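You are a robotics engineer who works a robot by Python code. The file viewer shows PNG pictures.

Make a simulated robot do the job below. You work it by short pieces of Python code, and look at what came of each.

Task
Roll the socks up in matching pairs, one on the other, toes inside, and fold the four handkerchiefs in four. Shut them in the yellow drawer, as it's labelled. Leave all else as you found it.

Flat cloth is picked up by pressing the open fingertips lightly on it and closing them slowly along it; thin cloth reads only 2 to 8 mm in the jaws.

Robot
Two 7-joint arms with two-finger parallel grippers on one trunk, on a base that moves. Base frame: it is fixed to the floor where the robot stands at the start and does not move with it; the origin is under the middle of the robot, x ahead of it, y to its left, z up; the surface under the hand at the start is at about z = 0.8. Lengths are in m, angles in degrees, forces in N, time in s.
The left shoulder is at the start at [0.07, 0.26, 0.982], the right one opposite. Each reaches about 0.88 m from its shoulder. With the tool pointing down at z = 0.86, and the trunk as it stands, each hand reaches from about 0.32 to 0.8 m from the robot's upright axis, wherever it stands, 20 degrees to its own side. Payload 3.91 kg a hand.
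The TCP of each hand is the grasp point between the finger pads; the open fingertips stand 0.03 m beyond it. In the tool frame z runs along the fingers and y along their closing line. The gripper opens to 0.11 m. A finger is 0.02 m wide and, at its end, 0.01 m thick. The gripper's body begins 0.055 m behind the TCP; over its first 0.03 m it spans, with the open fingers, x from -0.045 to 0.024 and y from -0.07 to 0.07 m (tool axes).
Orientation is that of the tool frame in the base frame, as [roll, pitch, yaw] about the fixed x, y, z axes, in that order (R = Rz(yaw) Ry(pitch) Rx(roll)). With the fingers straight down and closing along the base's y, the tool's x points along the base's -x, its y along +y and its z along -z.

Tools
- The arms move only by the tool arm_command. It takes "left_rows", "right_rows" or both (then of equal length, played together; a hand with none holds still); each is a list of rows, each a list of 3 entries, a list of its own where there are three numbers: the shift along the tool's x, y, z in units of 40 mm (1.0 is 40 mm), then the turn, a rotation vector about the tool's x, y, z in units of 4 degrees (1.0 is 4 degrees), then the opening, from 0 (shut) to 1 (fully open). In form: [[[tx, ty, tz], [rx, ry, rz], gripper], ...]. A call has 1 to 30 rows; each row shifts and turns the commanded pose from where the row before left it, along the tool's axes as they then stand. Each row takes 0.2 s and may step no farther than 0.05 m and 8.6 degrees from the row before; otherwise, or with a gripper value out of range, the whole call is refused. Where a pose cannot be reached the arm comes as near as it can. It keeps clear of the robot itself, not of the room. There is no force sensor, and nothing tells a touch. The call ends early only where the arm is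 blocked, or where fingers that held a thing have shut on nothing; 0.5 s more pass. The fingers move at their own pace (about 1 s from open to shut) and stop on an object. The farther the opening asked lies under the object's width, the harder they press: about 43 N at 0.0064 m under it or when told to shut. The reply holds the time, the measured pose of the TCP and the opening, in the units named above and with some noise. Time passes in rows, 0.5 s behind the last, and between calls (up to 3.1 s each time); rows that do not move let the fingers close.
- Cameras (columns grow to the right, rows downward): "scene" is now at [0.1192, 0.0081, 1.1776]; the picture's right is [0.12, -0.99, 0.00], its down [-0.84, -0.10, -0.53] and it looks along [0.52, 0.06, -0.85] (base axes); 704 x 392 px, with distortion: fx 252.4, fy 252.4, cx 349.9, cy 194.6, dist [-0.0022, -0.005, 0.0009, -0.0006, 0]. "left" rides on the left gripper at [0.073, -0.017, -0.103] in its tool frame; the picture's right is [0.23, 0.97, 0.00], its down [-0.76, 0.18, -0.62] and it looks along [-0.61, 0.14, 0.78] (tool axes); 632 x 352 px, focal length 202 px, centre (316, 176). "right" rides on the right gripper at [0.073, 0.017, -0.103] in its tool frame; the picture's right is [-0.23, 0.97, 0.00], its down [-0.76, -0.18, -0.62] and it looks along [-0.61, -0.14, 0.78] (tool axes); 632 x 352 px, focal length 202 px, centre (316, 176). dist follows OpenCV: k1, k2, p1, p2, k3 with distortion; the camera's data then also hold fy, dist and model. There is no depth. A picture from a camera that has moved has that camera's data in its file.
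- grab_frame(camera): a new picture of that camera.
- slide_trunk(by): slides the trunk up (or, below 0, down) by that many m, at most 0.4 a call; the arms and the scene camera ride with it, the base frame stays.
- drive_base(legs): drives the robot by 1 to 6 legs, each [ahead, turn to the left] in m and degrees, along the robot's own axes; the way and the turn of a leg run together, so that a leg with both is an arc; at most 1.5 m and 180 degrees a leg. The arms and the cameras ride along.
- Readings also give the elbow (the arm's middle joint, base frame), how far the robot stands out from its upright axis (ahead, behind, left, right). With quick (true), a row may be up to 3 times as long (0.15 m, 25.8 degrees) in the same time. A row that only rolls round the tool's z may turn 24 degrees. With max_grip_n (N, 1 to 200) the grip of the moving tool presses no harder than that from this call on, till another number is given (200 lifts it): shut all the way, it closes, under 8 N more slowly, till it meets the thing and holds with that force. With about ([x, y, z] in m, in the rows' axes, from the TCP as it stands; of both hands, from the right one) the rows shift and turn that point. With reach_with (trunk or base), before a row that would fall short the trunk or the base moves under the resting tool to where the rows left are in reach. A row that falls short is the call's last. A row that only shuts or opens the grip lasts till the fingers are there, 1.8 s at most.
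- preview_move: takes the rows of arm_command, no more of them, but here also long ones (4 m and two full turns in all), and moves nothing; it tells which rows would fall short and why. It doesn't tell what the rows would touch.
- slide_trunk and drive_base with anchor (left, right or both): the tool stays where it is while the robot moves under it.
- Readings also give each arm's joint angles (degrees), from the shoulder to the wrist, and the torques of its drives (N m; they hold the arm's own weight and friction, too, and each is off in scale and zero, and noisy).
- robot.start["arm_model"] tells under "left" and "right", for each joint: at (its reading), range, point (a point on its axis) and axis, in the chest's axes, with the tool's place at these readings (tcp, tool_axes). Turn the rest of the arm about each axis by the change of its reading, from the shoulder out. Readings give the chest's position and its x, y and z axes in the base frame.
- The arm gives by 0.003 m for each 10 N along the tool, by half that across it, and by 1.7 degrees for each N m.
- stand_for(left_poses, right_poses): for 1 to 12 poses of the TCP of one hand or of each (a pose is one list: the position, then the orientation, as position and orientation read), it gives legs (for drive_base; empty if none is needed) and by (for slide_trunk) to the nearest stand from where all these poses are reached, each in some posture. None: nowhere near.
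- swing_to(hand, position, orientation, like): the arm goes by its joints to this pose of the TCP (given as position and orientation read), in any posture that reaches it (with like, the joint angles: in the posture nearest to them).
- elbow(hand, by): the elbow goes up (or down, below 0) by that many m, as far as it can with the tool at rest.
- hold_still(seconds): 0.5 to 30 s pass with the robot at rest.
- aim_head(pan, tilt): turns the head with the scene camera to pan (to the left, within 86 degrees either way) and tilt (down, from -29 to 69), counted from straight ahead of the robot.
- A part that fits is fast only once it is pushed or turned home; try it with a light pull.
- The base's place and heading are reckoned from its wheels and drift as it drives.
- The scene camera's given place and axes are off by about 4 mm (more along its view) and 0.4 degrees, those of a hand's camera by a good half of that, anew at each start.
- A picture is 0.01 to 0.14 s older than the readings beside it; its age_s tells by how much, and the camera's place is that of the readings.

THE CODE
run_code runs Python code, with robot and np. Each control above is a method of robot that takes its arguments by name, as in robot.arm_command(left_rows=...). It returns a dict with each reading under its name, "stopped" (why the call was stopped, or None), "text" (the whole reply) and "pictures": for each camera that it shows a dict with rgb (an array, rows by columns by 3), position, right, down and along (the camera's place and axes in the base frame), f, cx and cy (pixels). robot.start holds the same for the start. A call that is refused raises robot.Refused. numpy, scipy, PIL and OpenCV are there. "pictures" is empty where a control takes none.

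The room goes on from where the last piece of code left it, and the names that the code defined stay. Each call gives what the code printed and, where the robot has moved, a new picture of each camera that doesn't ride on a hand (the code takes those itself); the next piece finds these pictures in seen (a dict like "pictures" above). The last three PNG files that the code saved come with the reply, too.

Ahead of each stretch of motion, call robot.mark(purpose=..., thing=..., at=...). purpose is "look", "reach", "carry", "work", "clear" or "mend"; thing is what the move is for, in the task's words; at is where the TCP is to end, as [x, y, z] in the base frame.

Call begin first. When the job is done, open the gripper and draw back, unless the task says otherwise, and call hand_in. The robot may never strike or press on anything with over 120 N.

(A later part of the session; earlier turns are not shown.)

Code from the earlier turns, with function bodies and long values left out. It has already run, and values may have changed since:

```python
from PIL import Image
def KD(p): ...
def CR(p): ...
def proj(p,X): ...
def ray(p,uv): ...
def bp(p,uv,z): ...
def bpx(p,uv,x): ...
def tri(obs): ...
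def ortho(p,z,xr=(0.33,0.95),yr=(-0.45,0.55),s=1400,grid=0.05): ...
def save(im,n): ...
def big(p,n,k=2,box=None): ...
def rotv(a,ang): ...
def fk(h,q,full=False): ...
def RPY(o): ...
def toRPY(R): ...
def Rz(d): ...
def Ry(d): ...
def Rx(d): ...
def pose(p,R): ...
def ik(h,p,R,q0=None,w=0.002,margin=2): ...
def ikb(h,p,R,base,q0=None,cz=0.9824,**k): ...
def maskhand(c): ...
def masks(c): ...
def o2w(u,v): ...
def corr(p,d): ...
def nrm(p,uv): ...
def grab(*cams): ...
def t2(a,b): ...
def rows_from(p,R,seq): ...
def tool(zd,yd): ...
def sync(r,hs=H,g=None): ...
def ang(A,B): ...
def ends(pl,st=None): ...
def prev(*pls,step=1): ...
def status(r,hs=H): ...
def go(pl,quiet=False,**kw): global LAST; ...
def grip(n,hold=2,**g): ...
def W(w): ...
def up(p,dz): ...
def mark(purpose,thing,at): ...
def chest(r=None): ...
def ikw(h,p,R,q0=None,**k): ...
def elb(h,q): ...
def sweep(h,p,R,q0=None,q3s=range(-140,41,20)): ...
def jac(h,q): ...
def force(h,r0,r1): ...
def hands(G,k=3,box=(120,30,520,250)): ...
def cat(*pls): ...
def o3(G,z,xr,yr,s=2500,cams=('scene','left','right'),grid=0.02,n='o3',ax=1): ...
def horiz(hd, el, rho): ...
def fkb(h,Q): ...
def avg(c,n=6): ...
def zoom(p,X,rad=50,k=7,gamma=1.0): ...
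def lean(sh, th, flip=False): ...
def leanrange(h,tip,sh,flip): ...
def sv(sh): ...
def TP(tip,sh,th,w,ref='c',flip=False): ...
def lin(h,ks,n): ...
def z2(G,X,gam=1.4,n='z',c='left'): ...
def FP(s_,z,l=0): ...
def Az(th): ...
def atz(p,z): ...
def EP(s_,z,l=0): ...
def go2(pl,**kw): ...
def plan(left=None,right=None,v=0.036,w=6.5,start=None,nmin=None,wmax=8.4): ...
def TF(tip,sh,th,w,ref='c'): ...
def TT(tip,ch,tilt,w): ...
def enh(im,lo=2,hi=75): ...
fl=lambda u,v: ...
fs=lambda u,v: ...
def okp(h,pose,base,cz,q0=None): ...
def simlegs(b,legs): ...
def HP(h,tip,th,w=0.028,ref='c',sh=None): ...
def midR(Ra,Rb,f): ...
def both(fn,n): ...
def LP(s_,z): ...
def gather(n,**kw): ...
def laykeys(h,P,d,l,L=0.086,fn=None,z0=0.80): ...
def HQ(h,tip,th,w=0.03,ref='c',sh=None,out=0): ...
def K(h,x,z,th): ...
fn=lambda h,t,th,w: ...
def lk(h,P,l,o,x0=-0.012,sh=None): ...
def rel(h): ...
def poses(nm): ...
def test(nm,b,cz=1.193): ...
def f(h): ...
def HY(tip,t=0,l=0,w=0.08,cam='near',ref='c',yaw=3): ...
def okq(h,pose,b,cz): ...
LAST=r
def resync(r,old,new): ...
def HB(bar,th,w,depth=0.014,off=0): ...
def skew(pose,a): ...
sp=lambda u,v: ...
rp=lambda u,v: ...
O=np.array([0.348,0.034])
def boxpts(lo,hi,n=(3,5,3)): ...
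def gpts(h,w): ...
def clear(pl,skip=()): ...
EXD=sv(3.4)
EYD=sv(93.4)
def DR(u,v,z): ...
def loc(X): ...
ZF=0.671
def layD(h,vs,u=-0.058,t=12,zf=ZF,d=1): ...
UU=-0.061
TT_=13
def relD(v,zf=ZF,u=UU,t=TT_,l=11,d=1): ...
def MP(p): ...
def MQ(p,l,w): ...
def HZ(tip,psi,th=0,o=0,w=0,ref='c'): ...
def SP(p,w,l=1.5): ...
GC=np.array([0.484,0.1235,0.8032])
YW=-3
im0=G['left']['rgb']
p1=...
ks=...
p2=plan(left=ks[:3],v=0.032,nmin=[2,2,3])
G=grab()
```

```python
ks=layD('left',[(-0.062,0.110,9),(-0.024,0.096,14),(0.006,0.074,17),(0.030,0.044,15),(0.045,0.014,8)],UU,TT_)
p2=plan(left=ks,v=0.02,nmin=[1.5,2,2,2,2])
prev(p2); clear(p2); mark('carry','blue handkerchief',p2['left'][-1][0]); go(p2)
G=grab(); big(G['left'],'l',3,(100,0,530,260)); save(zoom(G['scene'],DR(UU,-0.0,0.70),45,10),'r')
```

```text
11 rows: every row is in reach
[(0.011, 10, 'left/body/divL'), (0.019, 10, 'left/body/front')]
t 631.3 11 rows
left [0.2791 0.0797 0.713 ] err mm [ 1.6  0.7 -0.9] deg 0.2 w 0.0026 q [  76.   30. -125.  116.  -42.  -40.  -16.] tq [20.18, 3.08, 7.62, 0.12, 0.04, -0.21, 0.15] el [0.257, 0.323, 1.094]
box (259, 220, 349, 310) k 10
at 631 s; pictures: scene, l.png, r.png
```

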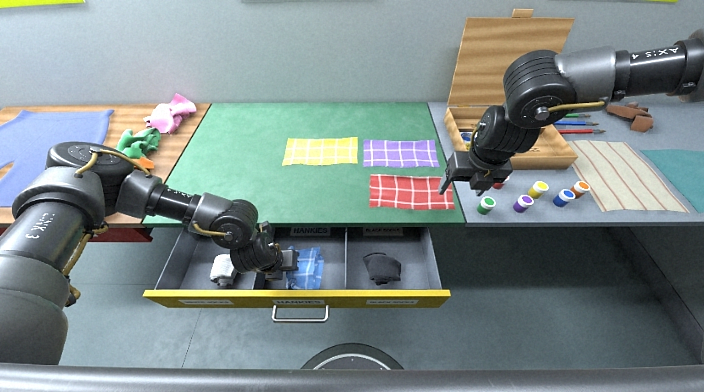

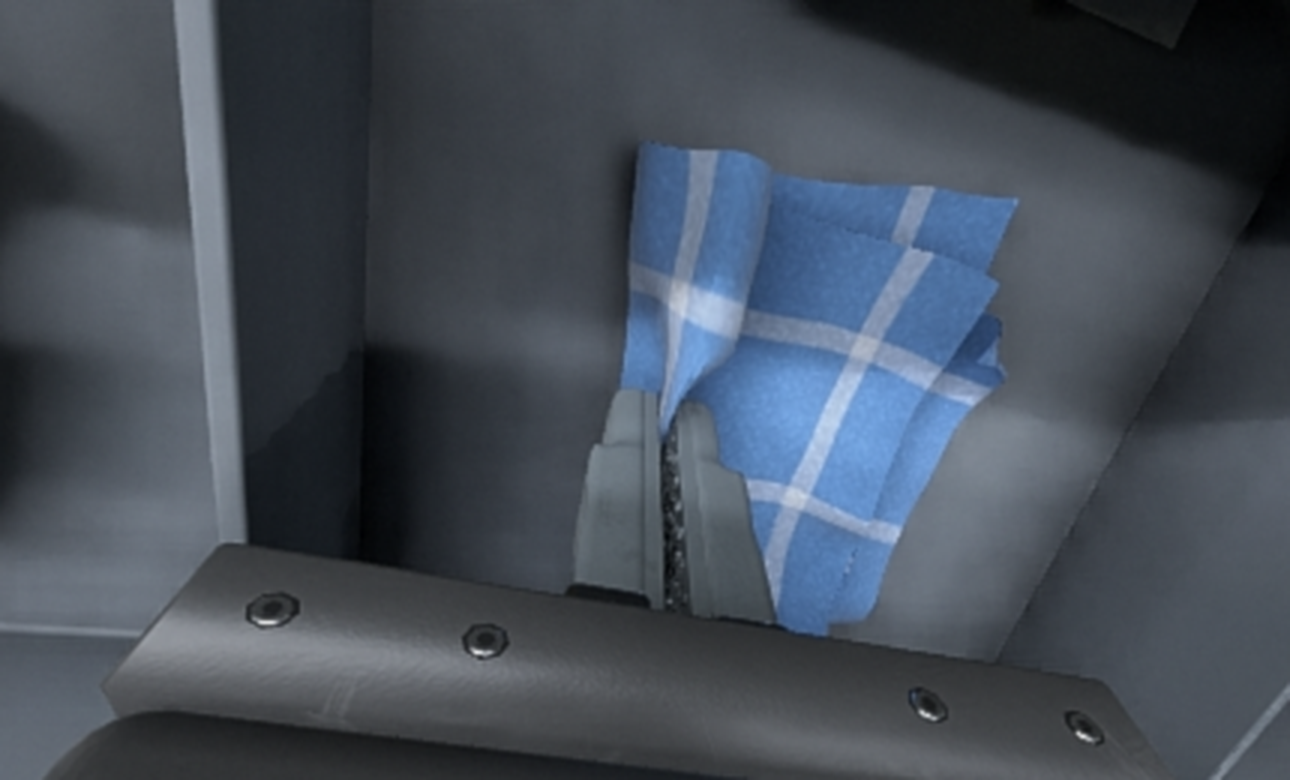

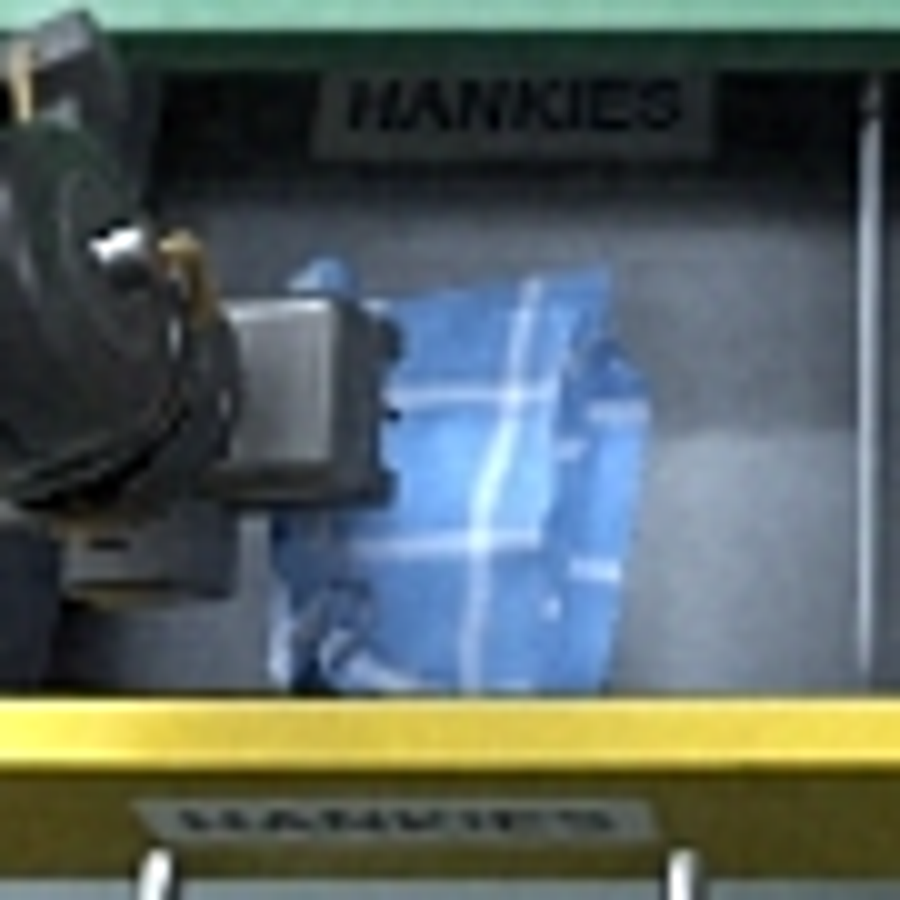

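```python
def RL(v,z,l,w): return HY(DR(UU,v,ZF+z),TT_,l,w,'away','R',3.4)
p3=plan(left=[RL(0.043,0.016,6,0.024),RL(0.053,0.021,3,0.028),RL(0.068,0.024,1,0.024),RL(0.070,0.05,0,0.024),RL(0.06,0.11,0,0.03)],nmin=[2,1.5,1.5,1.5,2])
prev(p3); clear(p3); mark('clear','blue handkerchief',p3['left'][-1][0]); go(p3)
G={c:avg(c,4) for c in ['scene','left']}; big(G['left'],'l',5,(200,20,500,200))
save(np.hstack([ortho(G[c],0.673,(0.18,0.40),(-0.10,0.16),3400,0.02) for c in ('scene','left')]),'o3')
```

```text
9 rows: every row is in reach
[(0.004, 5, 'left/fing/divL'), (0.013, 0, 'left/body/divL'), (0.019, 0, 'left/body/front')]
t 633.5 9 rows
left [0.2773 0.1055 0.81  ] err mm [ 1.4  0.6 -0.2] deg 0.3 w 0.0304 q [  90.   27. -124.  129.  -65.  -33.    8.] tq [19.81, 1.65, 7.53, -1.08, -0.29, -0.14, 0.12] el [0.284, 0.302, 1.179]
at 634 s; pictures: scene, l.png, o3.png
```

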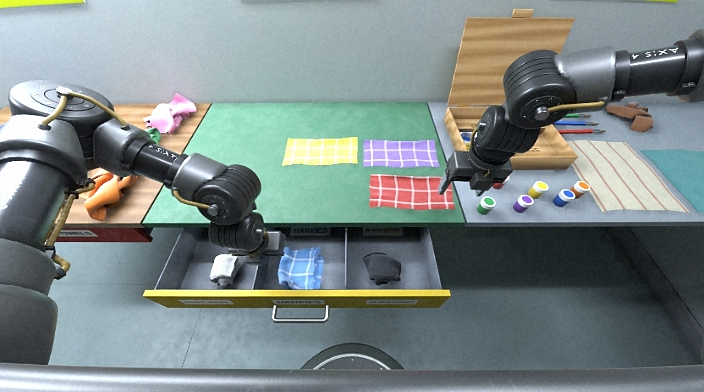

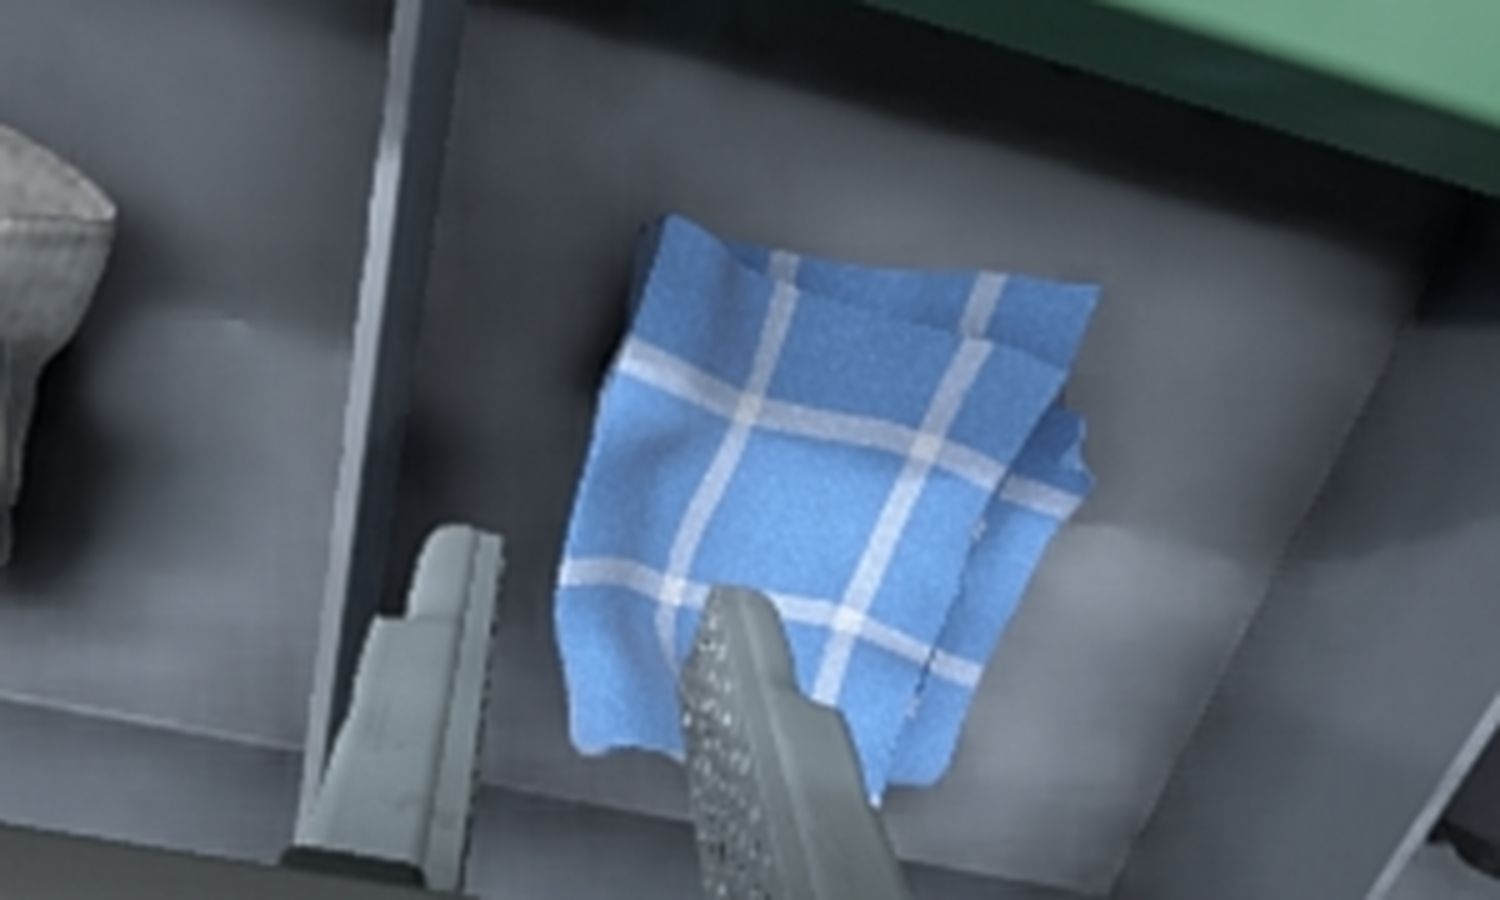

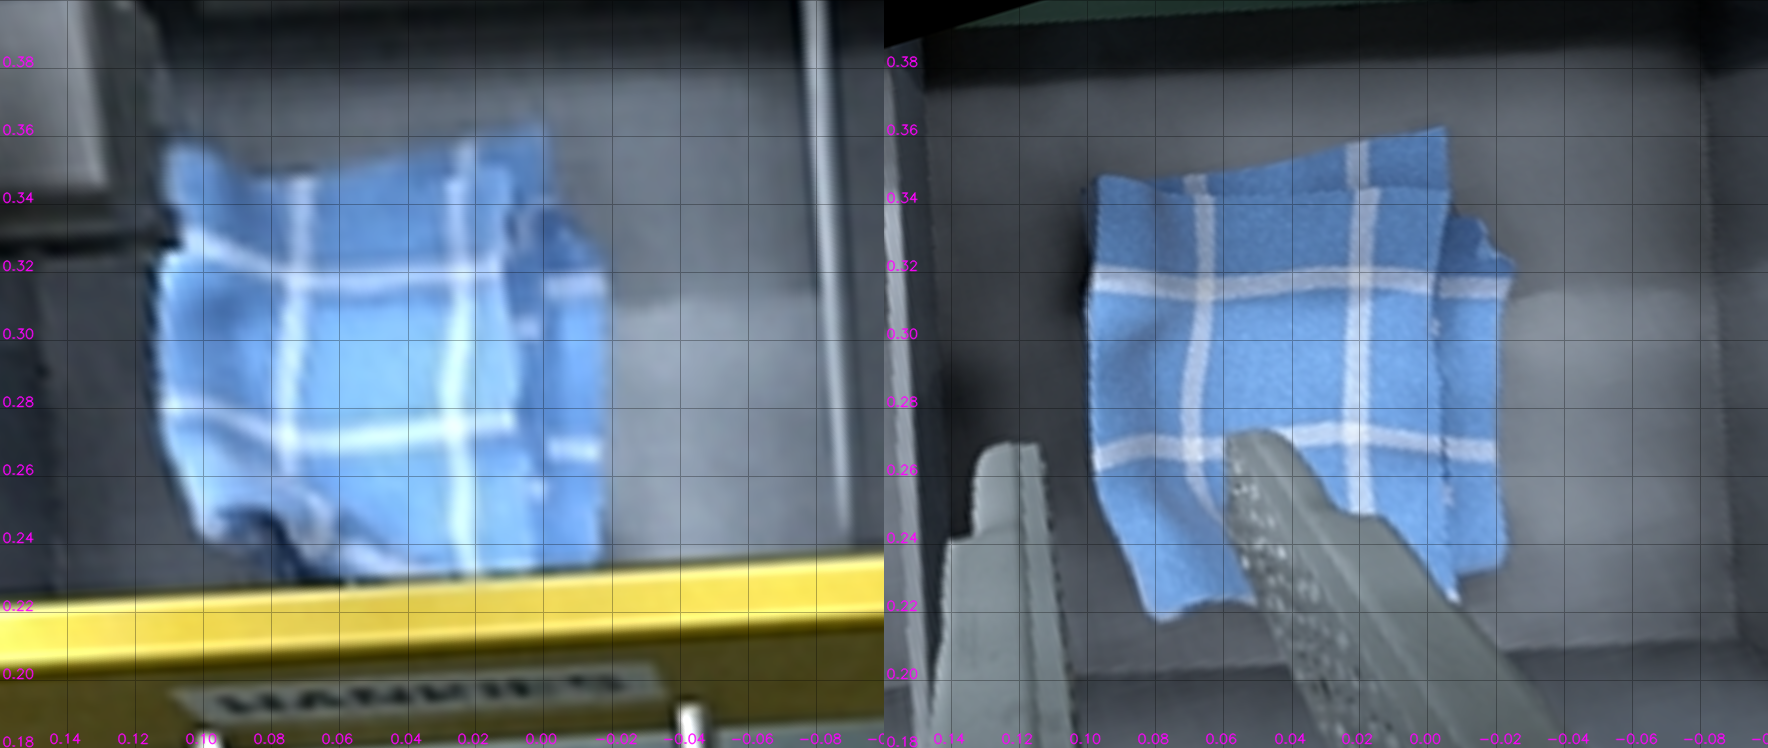

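```python
b0=LAST['robot x, y, heading']; print(b0)
PR={'red':HY([0.495,-0.272,0.803],13,0,cam='away'),'pur':HY([0.66,-0.25,0.803],13,0,cam='away'),'purhi':HY([0.64,-0.25,0.92],13,0,cam='away'),'yel':HY([0.655,0.02,0.803],13,0,cam='away'),'yelhi':HY([0.64,0.02,0.92],13,0,cam='away'),
 'top':HY(DR(UU,0.06,0.92),13,0,0,'away'),'s-':HY(DR(UU,0.085,0.81),13,-4,0,'away'),'e-':HY(DR(UU,-0.045,0.69),13,-10,0,'away'),'m+':HY(DR(UU,0.02,0.75),13,17,0,'away'),'e+':HY(DR(UU,0.07,0.71),13,5,0,'away')}
print(list(PR))
for L,t in ((0.05,16),(0.05,24),(0.09,16),(0.09,24),(0.09,30),(0.13,24)):
    b=simlegs(b0,[[L,t]]); print(L,t,b.round(3),''.join('Y' if okq('right',p,b,1.194) is not None else '-' for p in PR.values()))
print('left yellow from here',okq('left',PR['yel'],b0,1.194),okq('left',HY([0.655,0.02,0.803],22,0,cam='away'),b0,1.194))
```

```text
[-0.1126, -0.1331, 3.1]
['red', 'pur', 'purhi', 'yel', 'yelhi', 'top', 's-', 'e-', 'm+', 'e+']
0.05 16 [-0.064 -0.124 19.1  ] YYYYYY-Y--
0.05 24 [-0.065 -0.12  27.1  ] YYYYYYYY-Y
0.09 16 [-0.025 -0.116 19.1  ] YYYYY--Y--
0.09 24 [-0.026 -0.11  27.1  ] YYYYYYYY-Y
0.09 30 [-0.028 -0.105 33.1  ] YYYYYYYYYY
0.13 24 [ 0.012 -0.099 27.1  ] YYYYYY-Y--
left yellow from here None [  86.2425   -9.227  -144.       28.8422  -39.5891   23.3315  -28.0502]
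at 634 s; pictures: none, as the robot has not moved
```

```python
p1=plan(left=[HY([0.29,0.16,0.845],10,0,0.04,'away',yaw=5),HY([0.30,0.27,0.885],6,0,0.05,'away',yaw=10)],v=0.04)
prev(p1); clear(p1); mark('clear','blue handkerchief',p1['left'][-1][0]); go(p1,quiet=True)
mark('reach','yellow handkerchief',[0.50,-0.07,0.944])
r=robot.drive_base(legs=[[0.06,28]]); LAST=r; sync(r); print(r['stopped'],r['robot x, y, heading'],r['chest position']); status(r)
mark('look','handkerchiefs and drawer',r['right_position'])
r=robot.aim_head(pan=-26,tilt=52); LAST=r
G={c:avg(c,4) for c in ['scene','right']}
big(G['scene'],'sc',2)
save(np.hstack([ortho(G[c],0.7995,(0.40,0.78),(-0.43,0.2),1400,0.02) for c in G]),'o3')
```

```text
7 rows: every row is in reach
[]
None [-0.0563, -0.1135, 30.6] [-0.0559, -0.11, 1.195]
left [0.1237 0.4331 0.9135] err mm [0. 0. 0.] deg 0.0 w 0.0502 q [ 110.   56. -124.  125.  -68.   -6.  -18.] tq [16.8, -2.72, 9.29, -2.15, -0.07, -0.21, 0.16] el [-0.09, 0.521, 1.259]
right [ 0.5109 -0.0762  0.9442] err mm [0. 0. 0.] deg 0.0 w 0.0785 q [ 113.   35. -123.  117.  -63.   -2.   -8.] tq [19.13, -2.0, 6.56, -1.68, 0.1, -0.16, 0.07] el [0.501, -0.309, 1.304]
at 639 s; pictures: scene, sc.png, o3.png
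```

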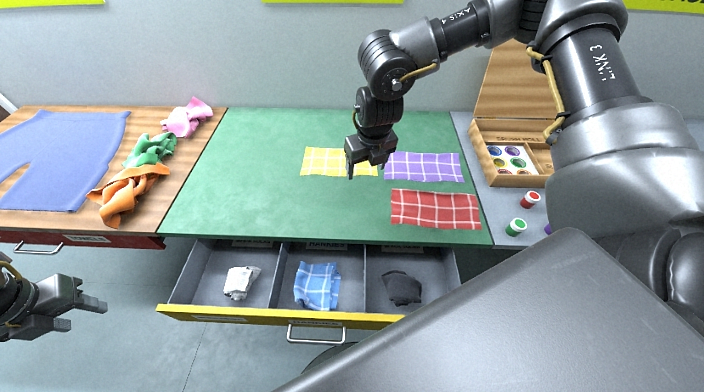

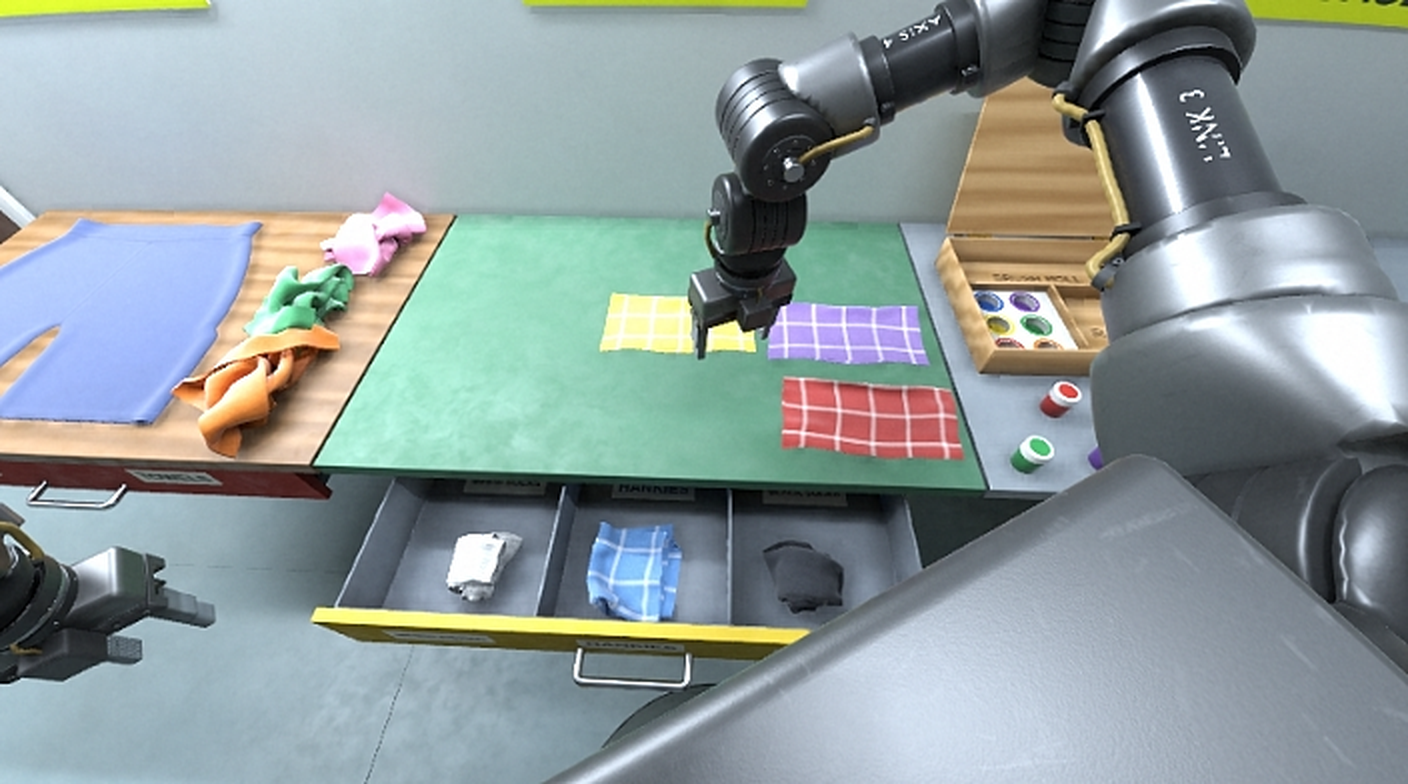

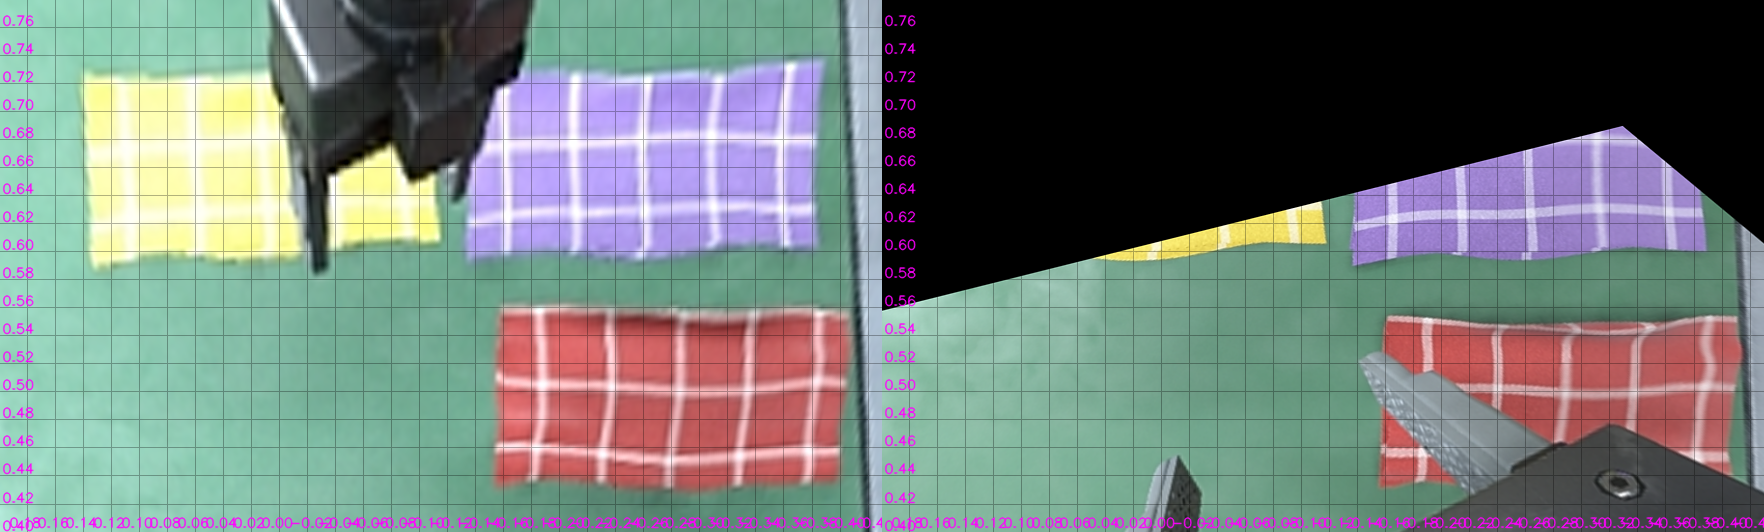

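```python
p1=plan(right=[HY([0.60,-0.025,0.885],12,0,0.08,'away',yaw=14),HY([0.657,0.012,0.842],13,0,0.08,'away',yaw=3)],v=0.04)
prev(p1); mark('reach','yellow handkerchief',p1['right'][-1][0]); go(p1)
G={c:avg(c,4) for c in ['right']}
big(G['right'],'r',2)
save(enh(ortho(G['right'],0.7995,(0.56,0.76),(-0.14,0.17),4500,0.02),1,99.5),'o3')
```

```text
6 rows: every row is in reach
t 640.6 6 rows
right [0.6497 0.0109 0.8715] err mm [-0.6 -0.7  0.3] deg 0.1 w 0.0785 q [  98.   17. -126.   69.  -59.    6.   -8.] tq [24.75, 0.22, 5.5, -3.25, 0.04, -0.29, 0.1] el [0.499, -0.187, 1.227]
at 641 s; pictures: scene, r.png, o3.png
```

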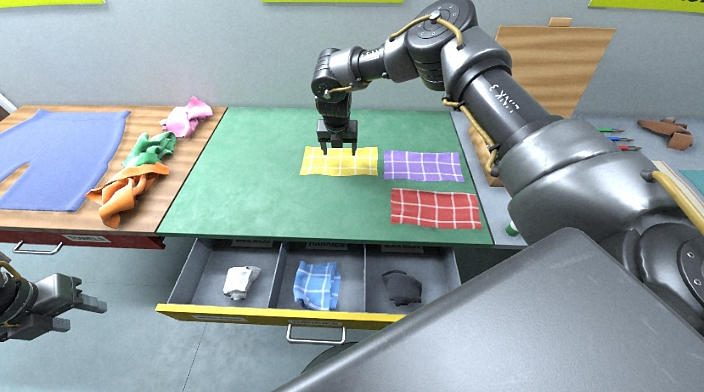

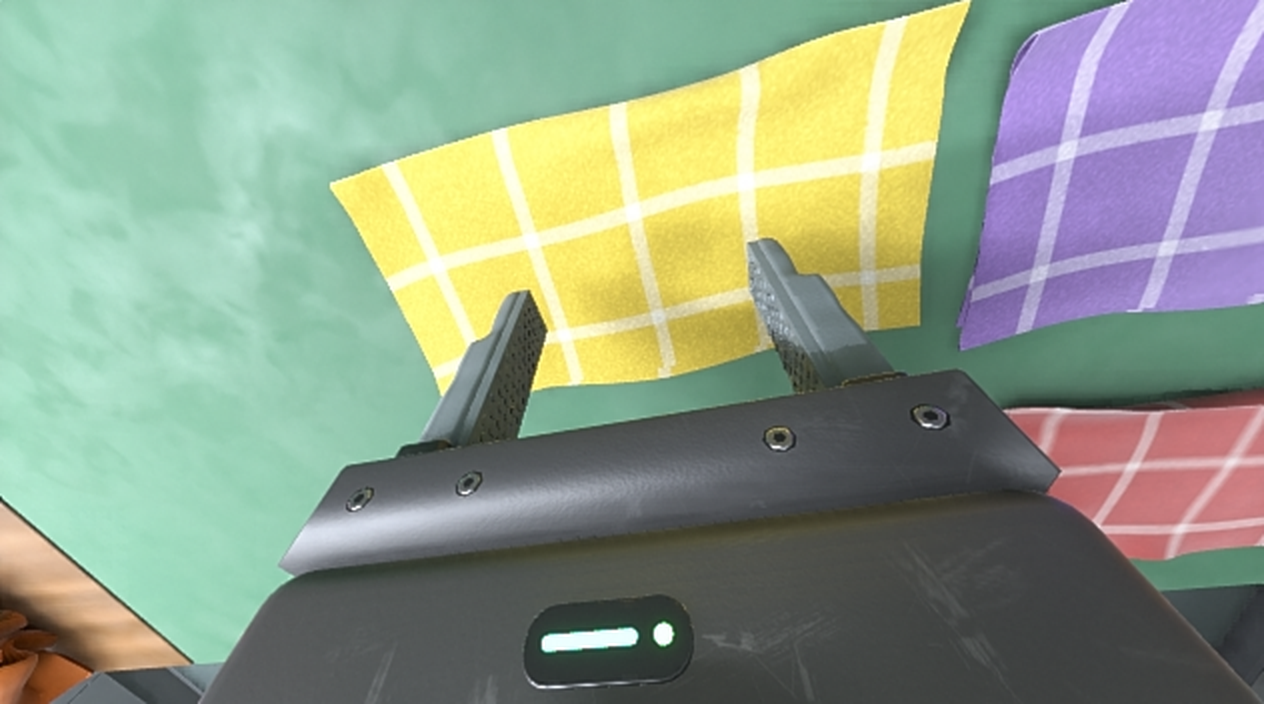

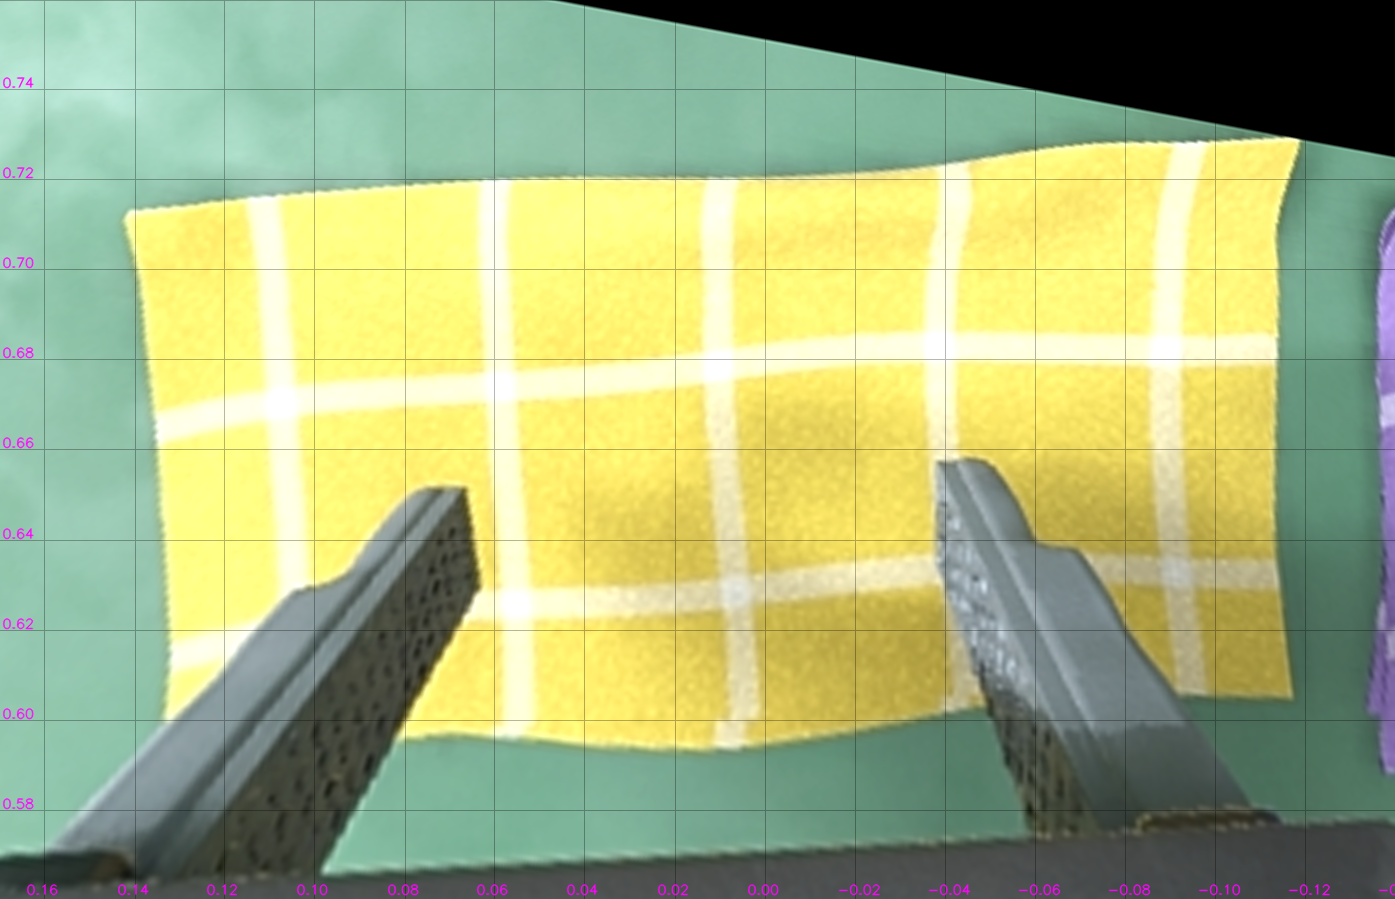

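```python
def gath(GC,YW,name,w=0.08):
    p1=plan(right=[HY(up(GC,0.016),13,0,w,'away',yaw=YW),HY(GC,13,0,w,'away',yaw=YW)],nmin=[2,2])
    mark('reach',name,p1['right'][-1][0]); go(p1)
    mark('work',name,p1['right'][-1][0])
    go(lin('right',[HY(GC+[0,0,-0.0002],13,0,w*.55,'away',yaw=YW),HY(GC+[0,0,-0.0004],13,0,0,'away',yaw=YW)],[2,2]))
    G={c:avg(c,3) for c in ['right','scene']}
    big(G['right'],'r',2)
    save(ortho(G['right'],0.7995,(GC[0]-0.1,GC[0]+0.1),(GC[1]-0.13,GC[1]+0.13),4000,0.02),'o3')
    return G
GC=np.array([0.663,0.0112,0.8016]); YW=3
G=gath(GC,YW,'yellow handkerchief')
```

```text
t 641.8 4 rows
right [0.6564 0.0106 0.8328] err mm [ 0.1 -0.2  2. ] deg 0.2 w 0.0785 q [  93.   16. -127.   64.  -56.    5.  -10.] tq [20.97, -0.5, 4.58, -2.2, 0.21, 0.0, 0.06] el [0.498, -0.179, 1.197]
t 653.2 4 rows
right [0.656  0.011  0.8328] err mm [-0.3  0.2  2.4] deg 0.2 w 0.003 q [  93.   16. -126.   64.  -56.    5.  -10.] tq [21.81, 0.58, 4.23, -2.37, -0.24, -0.07, 0.03] el [0.498, -0.18, 1.197]
at 653 s; pictures: scene, r.png, o3.png
```

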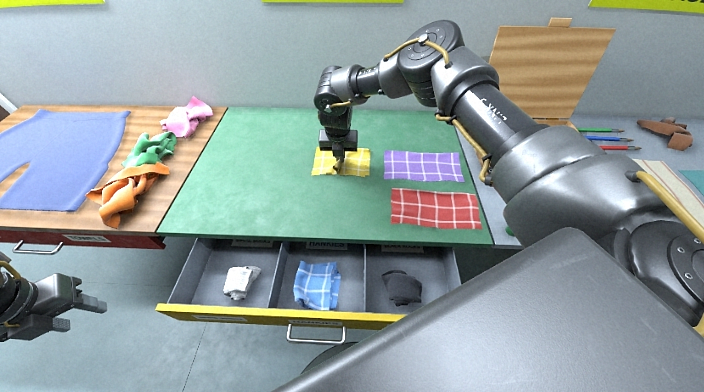

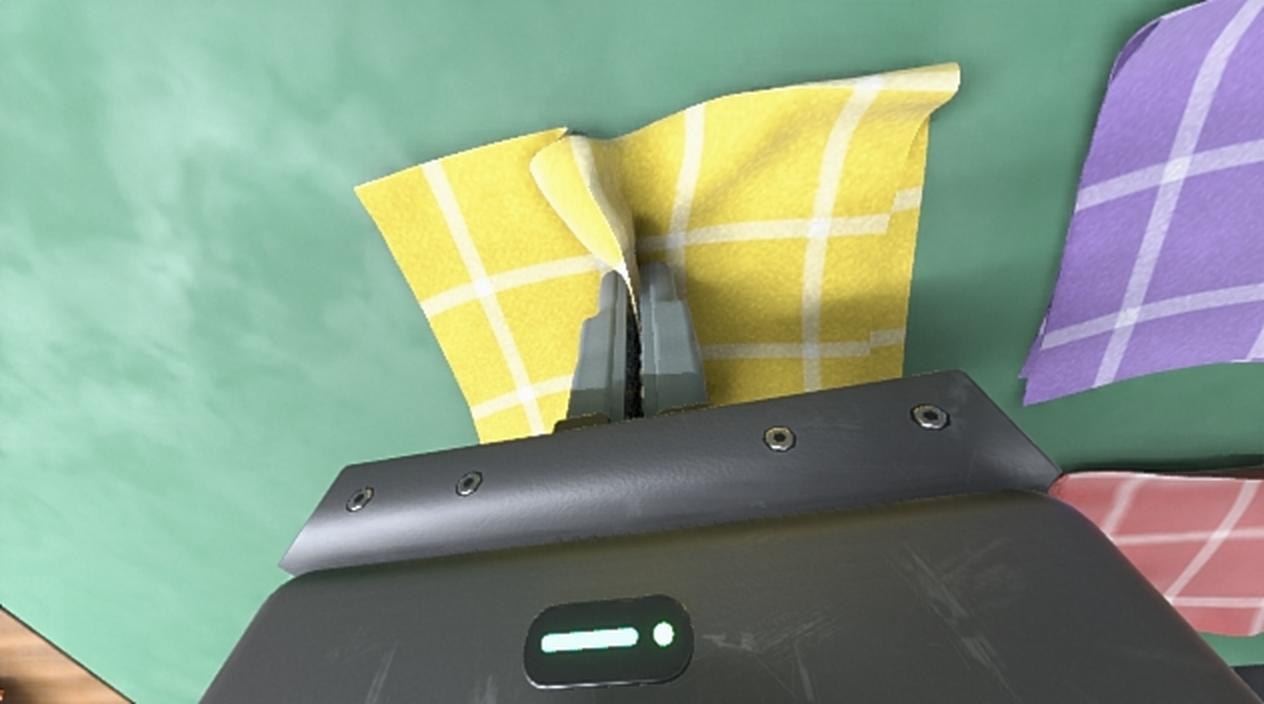

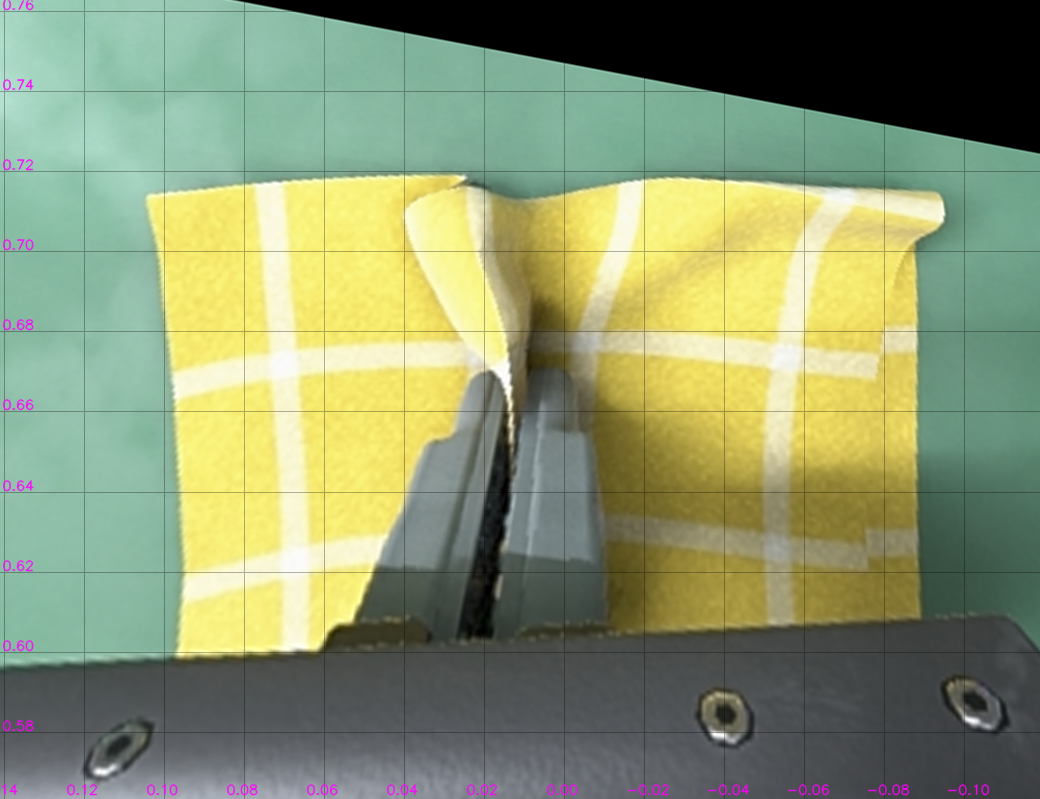

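```python
p1=plan(right=[HY(up(GC,0.05),13,0,0,'away',yaw=YW),HY(GC+[-0.025,0,0.112],13,0,0,'away',yaw=3),HY([0.46,0.045,0.93],13,0,0,'away',yaw=3.4),HY(DR(UU,0.05,0.915),13,0,0,'away',yaw=3.4)],v=0.036)
t=prev(p1); clear(p1)
if 'every row' in t:
    mark('carry','yellow handkerchief',p1['right'][-1][0]); go(p1)
    G=grab('right','scene'); big(G['right'],'r',2); save(zoom(G['scene'],DR(UU,0.05,0.84),50,9),'sc')
```

```text
15 rows: every row is in reach
[(0.016, 0, 'right/fing/table')]
t 656.7 15 rows
right [0.2775 0.0788 0.9445] err mm [ 0.1 -1.1  0.3] deg 0.2 w 0.0026 q [ 112.  -10. -111.  120.  -69.    2.   65.] tq [15.97, 4.47, 5.89, -1.44, -0.32, -0.09, -0.01] el [0.384, -0.041, 1.324]
box (241, 212, 341, 312) k 9
at 657 s; pictures: scene, r.png, sc.png
```

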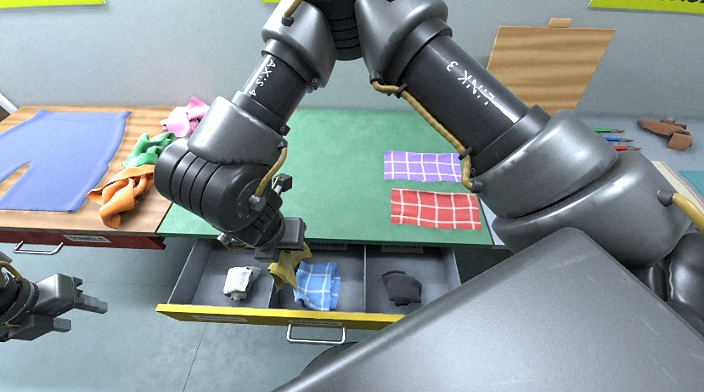

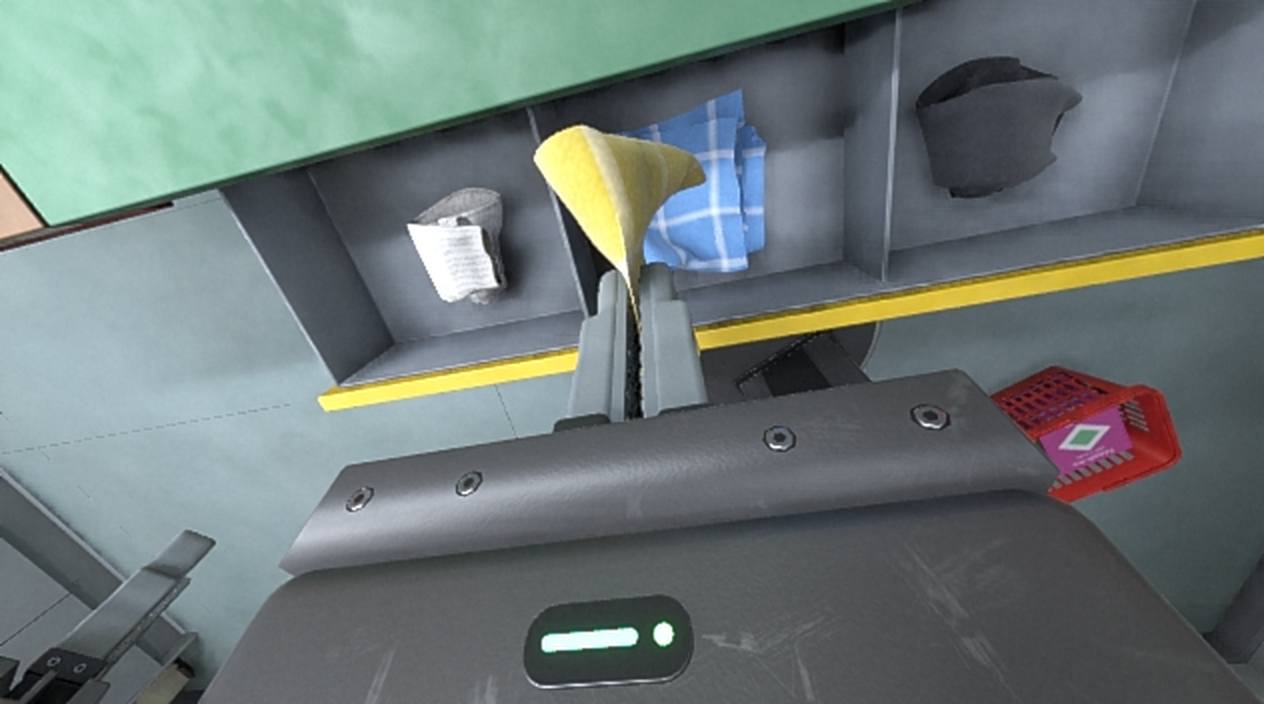

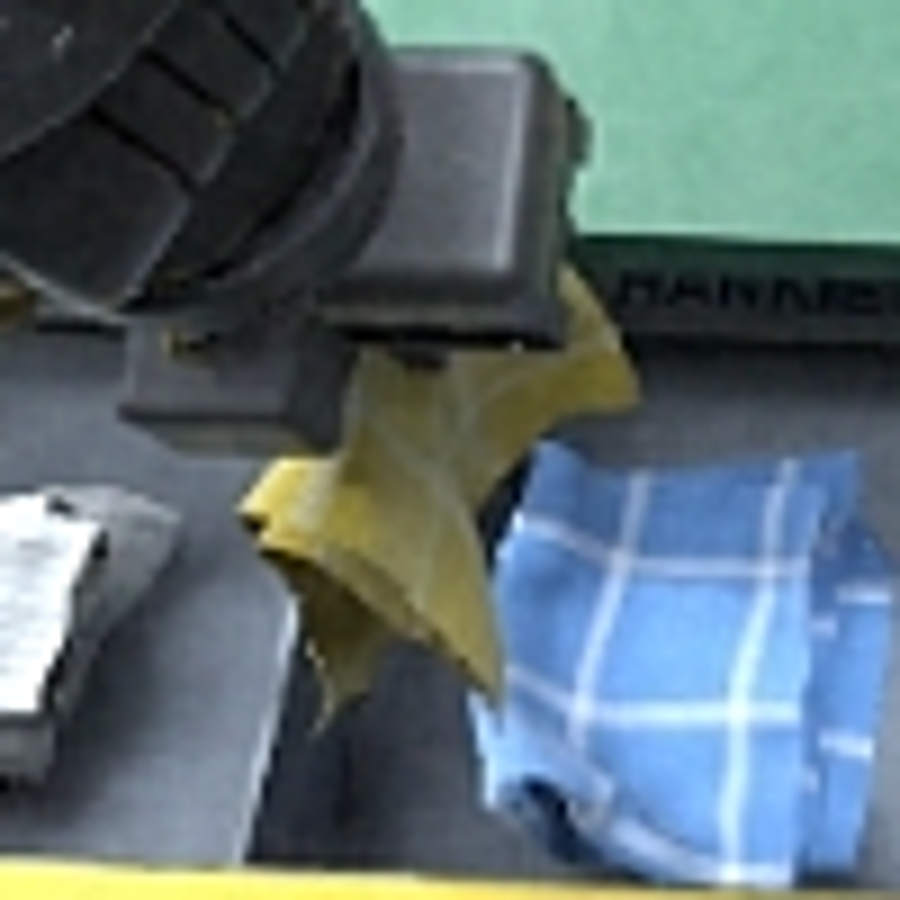

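```python
R_=G['right']
print('divR top',loc(bp(R_,rp(899,15),0.741)),loc(bp(R_,rp(884,278),0.741)),'divL top',loc(bp(R_,rp(531,110),0.741)),loc(bp(R_,rp(584,308),0.741)))
print('divR floor',loc(bp(R_,rp(845,30),0.669)),loc(bp(R_,rp(845,260),0.669)))
print('front inner top',loc(bp(R_,rp(700,330),0.767)),loc(bp(R_,rp(1260,230),0.767)),loc(bp(R_,rp(320,398),0.767)))
print('table edge',loc(bp(R_,rp(50,226),0.7985)),loc(bp(R_,rp(900,6),0.7985)))
print('blue',loc(bp(R_,rp(742,90),0.672)),loc(bp(R_,rp(765,250),0.672)))
```

```text
divR top [ 0.023 -0.126  0.741] [-0.144 -0.124  0.741] divL top [0.027 0.111 0.741] [-0.119  0.114  0.741]
divR floor [ 0.032 -0.124  0.669] [-0.147 -0.124  0.669]
front inner top [-0.147  0.023  0.767] [-0.15  -0.343  0.767] [-0.144  0.365  0.767]
table edge [0.03  0.439 0.798] [ 0.019 -0.098  0.798]
blue [ 0.011 -0.044  0.672] [-0.121 -0.051  0.672]
at 657 s; pictures: none, as the robot has not moved
```

```python
O=O-0.005*EYD[:2]-0.001*EXD[:2]
ks=layD('right',[(-0.02,0.222,1),(-0.088,0.165,3),(-0.094,0.118,7),(-0.060,0.098,13),(-0.028,0.078,19),(-0.004,0.050,22),(0.010,0.021,20)],UU,TT_)
pa=plan(right=ks[:3],v=0.03,nmin=[2,2,3]); pb=plan(right=ks[3:],v=0.02,nmin=[2,2,2,2],start=ends(pa))
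t=prev(pa,pb); clear(pa); clear(pb)
if 'every row' in t:
    mark('carry','yellow handkerchief',pa['right'][-1][0]); go(pa)
    G=grab('right','scene'); big(G['right'],'r',3,(120,0,550,260)); save(zoom(G['scene'],DR(UU,-0.06,0.73),45,10),'sc')
```

```text
20 rows: every row is in reach
[]
[(0.013, 9, 'right/body/divL'), (0.016, 9, 'right/body/front')]
t 659.3 10 rows
right [ 0.2857 -0.0663  0.8185] err mm [ 0.7 -1.   0.5] deg 0.2 w 0.0026 q [  94.   -7. -129.  134.  -72.  -20.   75.] tq [15.85, 0.21, 4.22, 2.11, -0.45, -0.02, 0.08] el [0.422, -0.0481, 1.201]
box (297, 235, 387, 325) k 10
at 660 s; pictures: scene, r.png, sc.png
```

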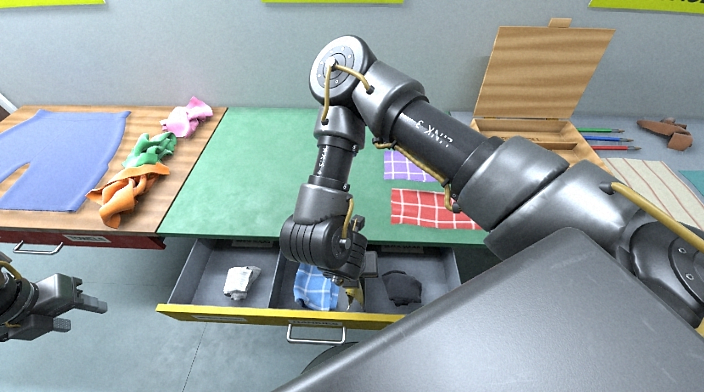

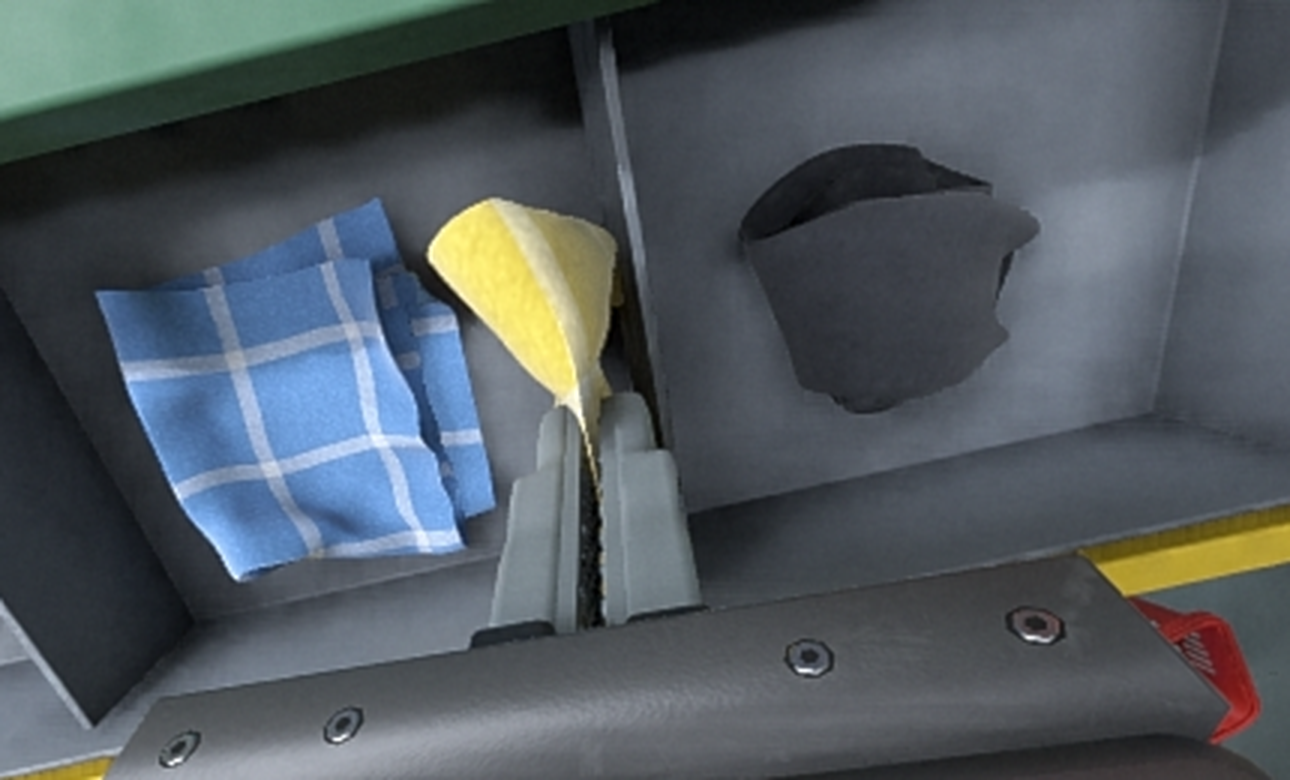

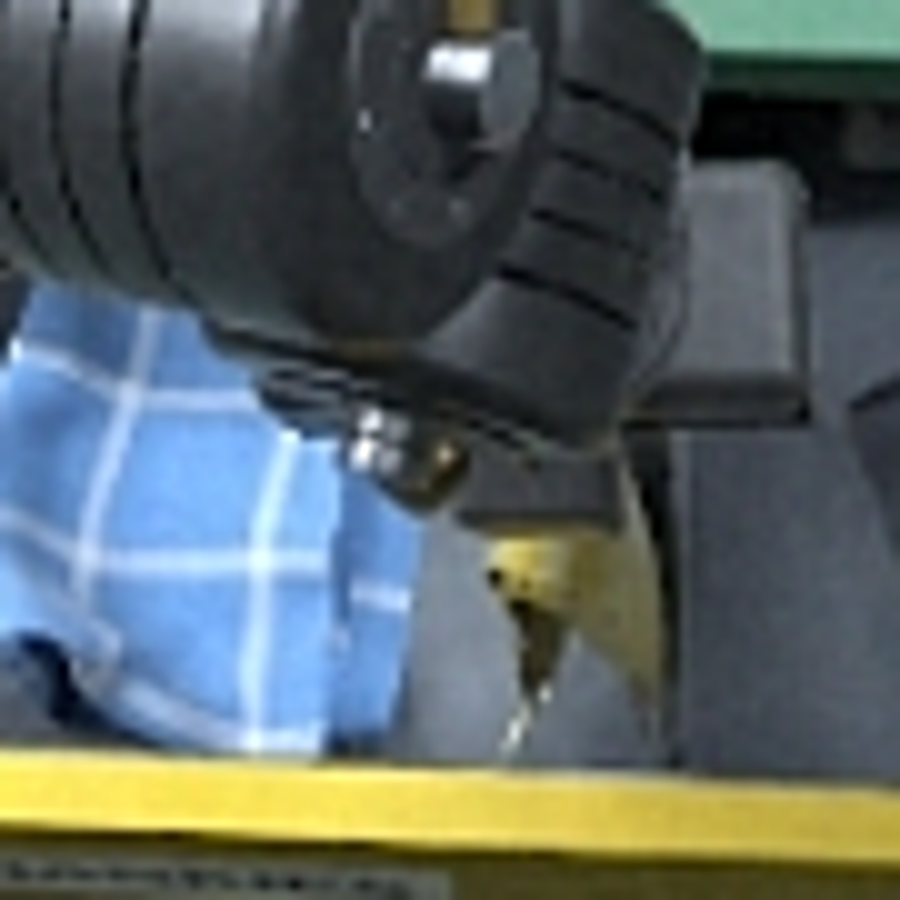

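```python
ks=layD('right',[(-0.092,0.106,17),(-0.052,0.096,21),(-0.016,0.078,23),(0.011,0.051,21),(0.027,0.024,15)],UU,TT_)
pb=plan(right=ks,v=0.02,nmin=[2,2,2,2,2])
t=prev(pb); clear(pb)
if 'every row' in t:
    mark('carry','yellow handkerchief',pb['right'][-1][0]); go(pb)
    G=grab('right','scene'); big(G['right'],'r',3,(120,0,550,260)); save(zoom(G['scene'],DR(UU,-0.03,0.69),45,10),'sc')
```

```text
11 rows: every row is in reach
[(0.01, 10, 'right/body/divL'), (0.021, 10, 'right/body/front')]
t 662.4 11 rows
right [0.2773 0.0582 0.7236] err mm [-0.3 -1.2  0.4] deg 0.2 w 0.0026 q [  80.  -20. -130.   90.  -72.   -6.   48.] tq [17.14, -1.61, 5.89, 0.7, -0.62, 0.0, 0.01] el [0.354, 0.003, 1.119]
box (287, 240, 377, 330) k 10
at 662 s; pictures: scene, r.png, sc.png
```

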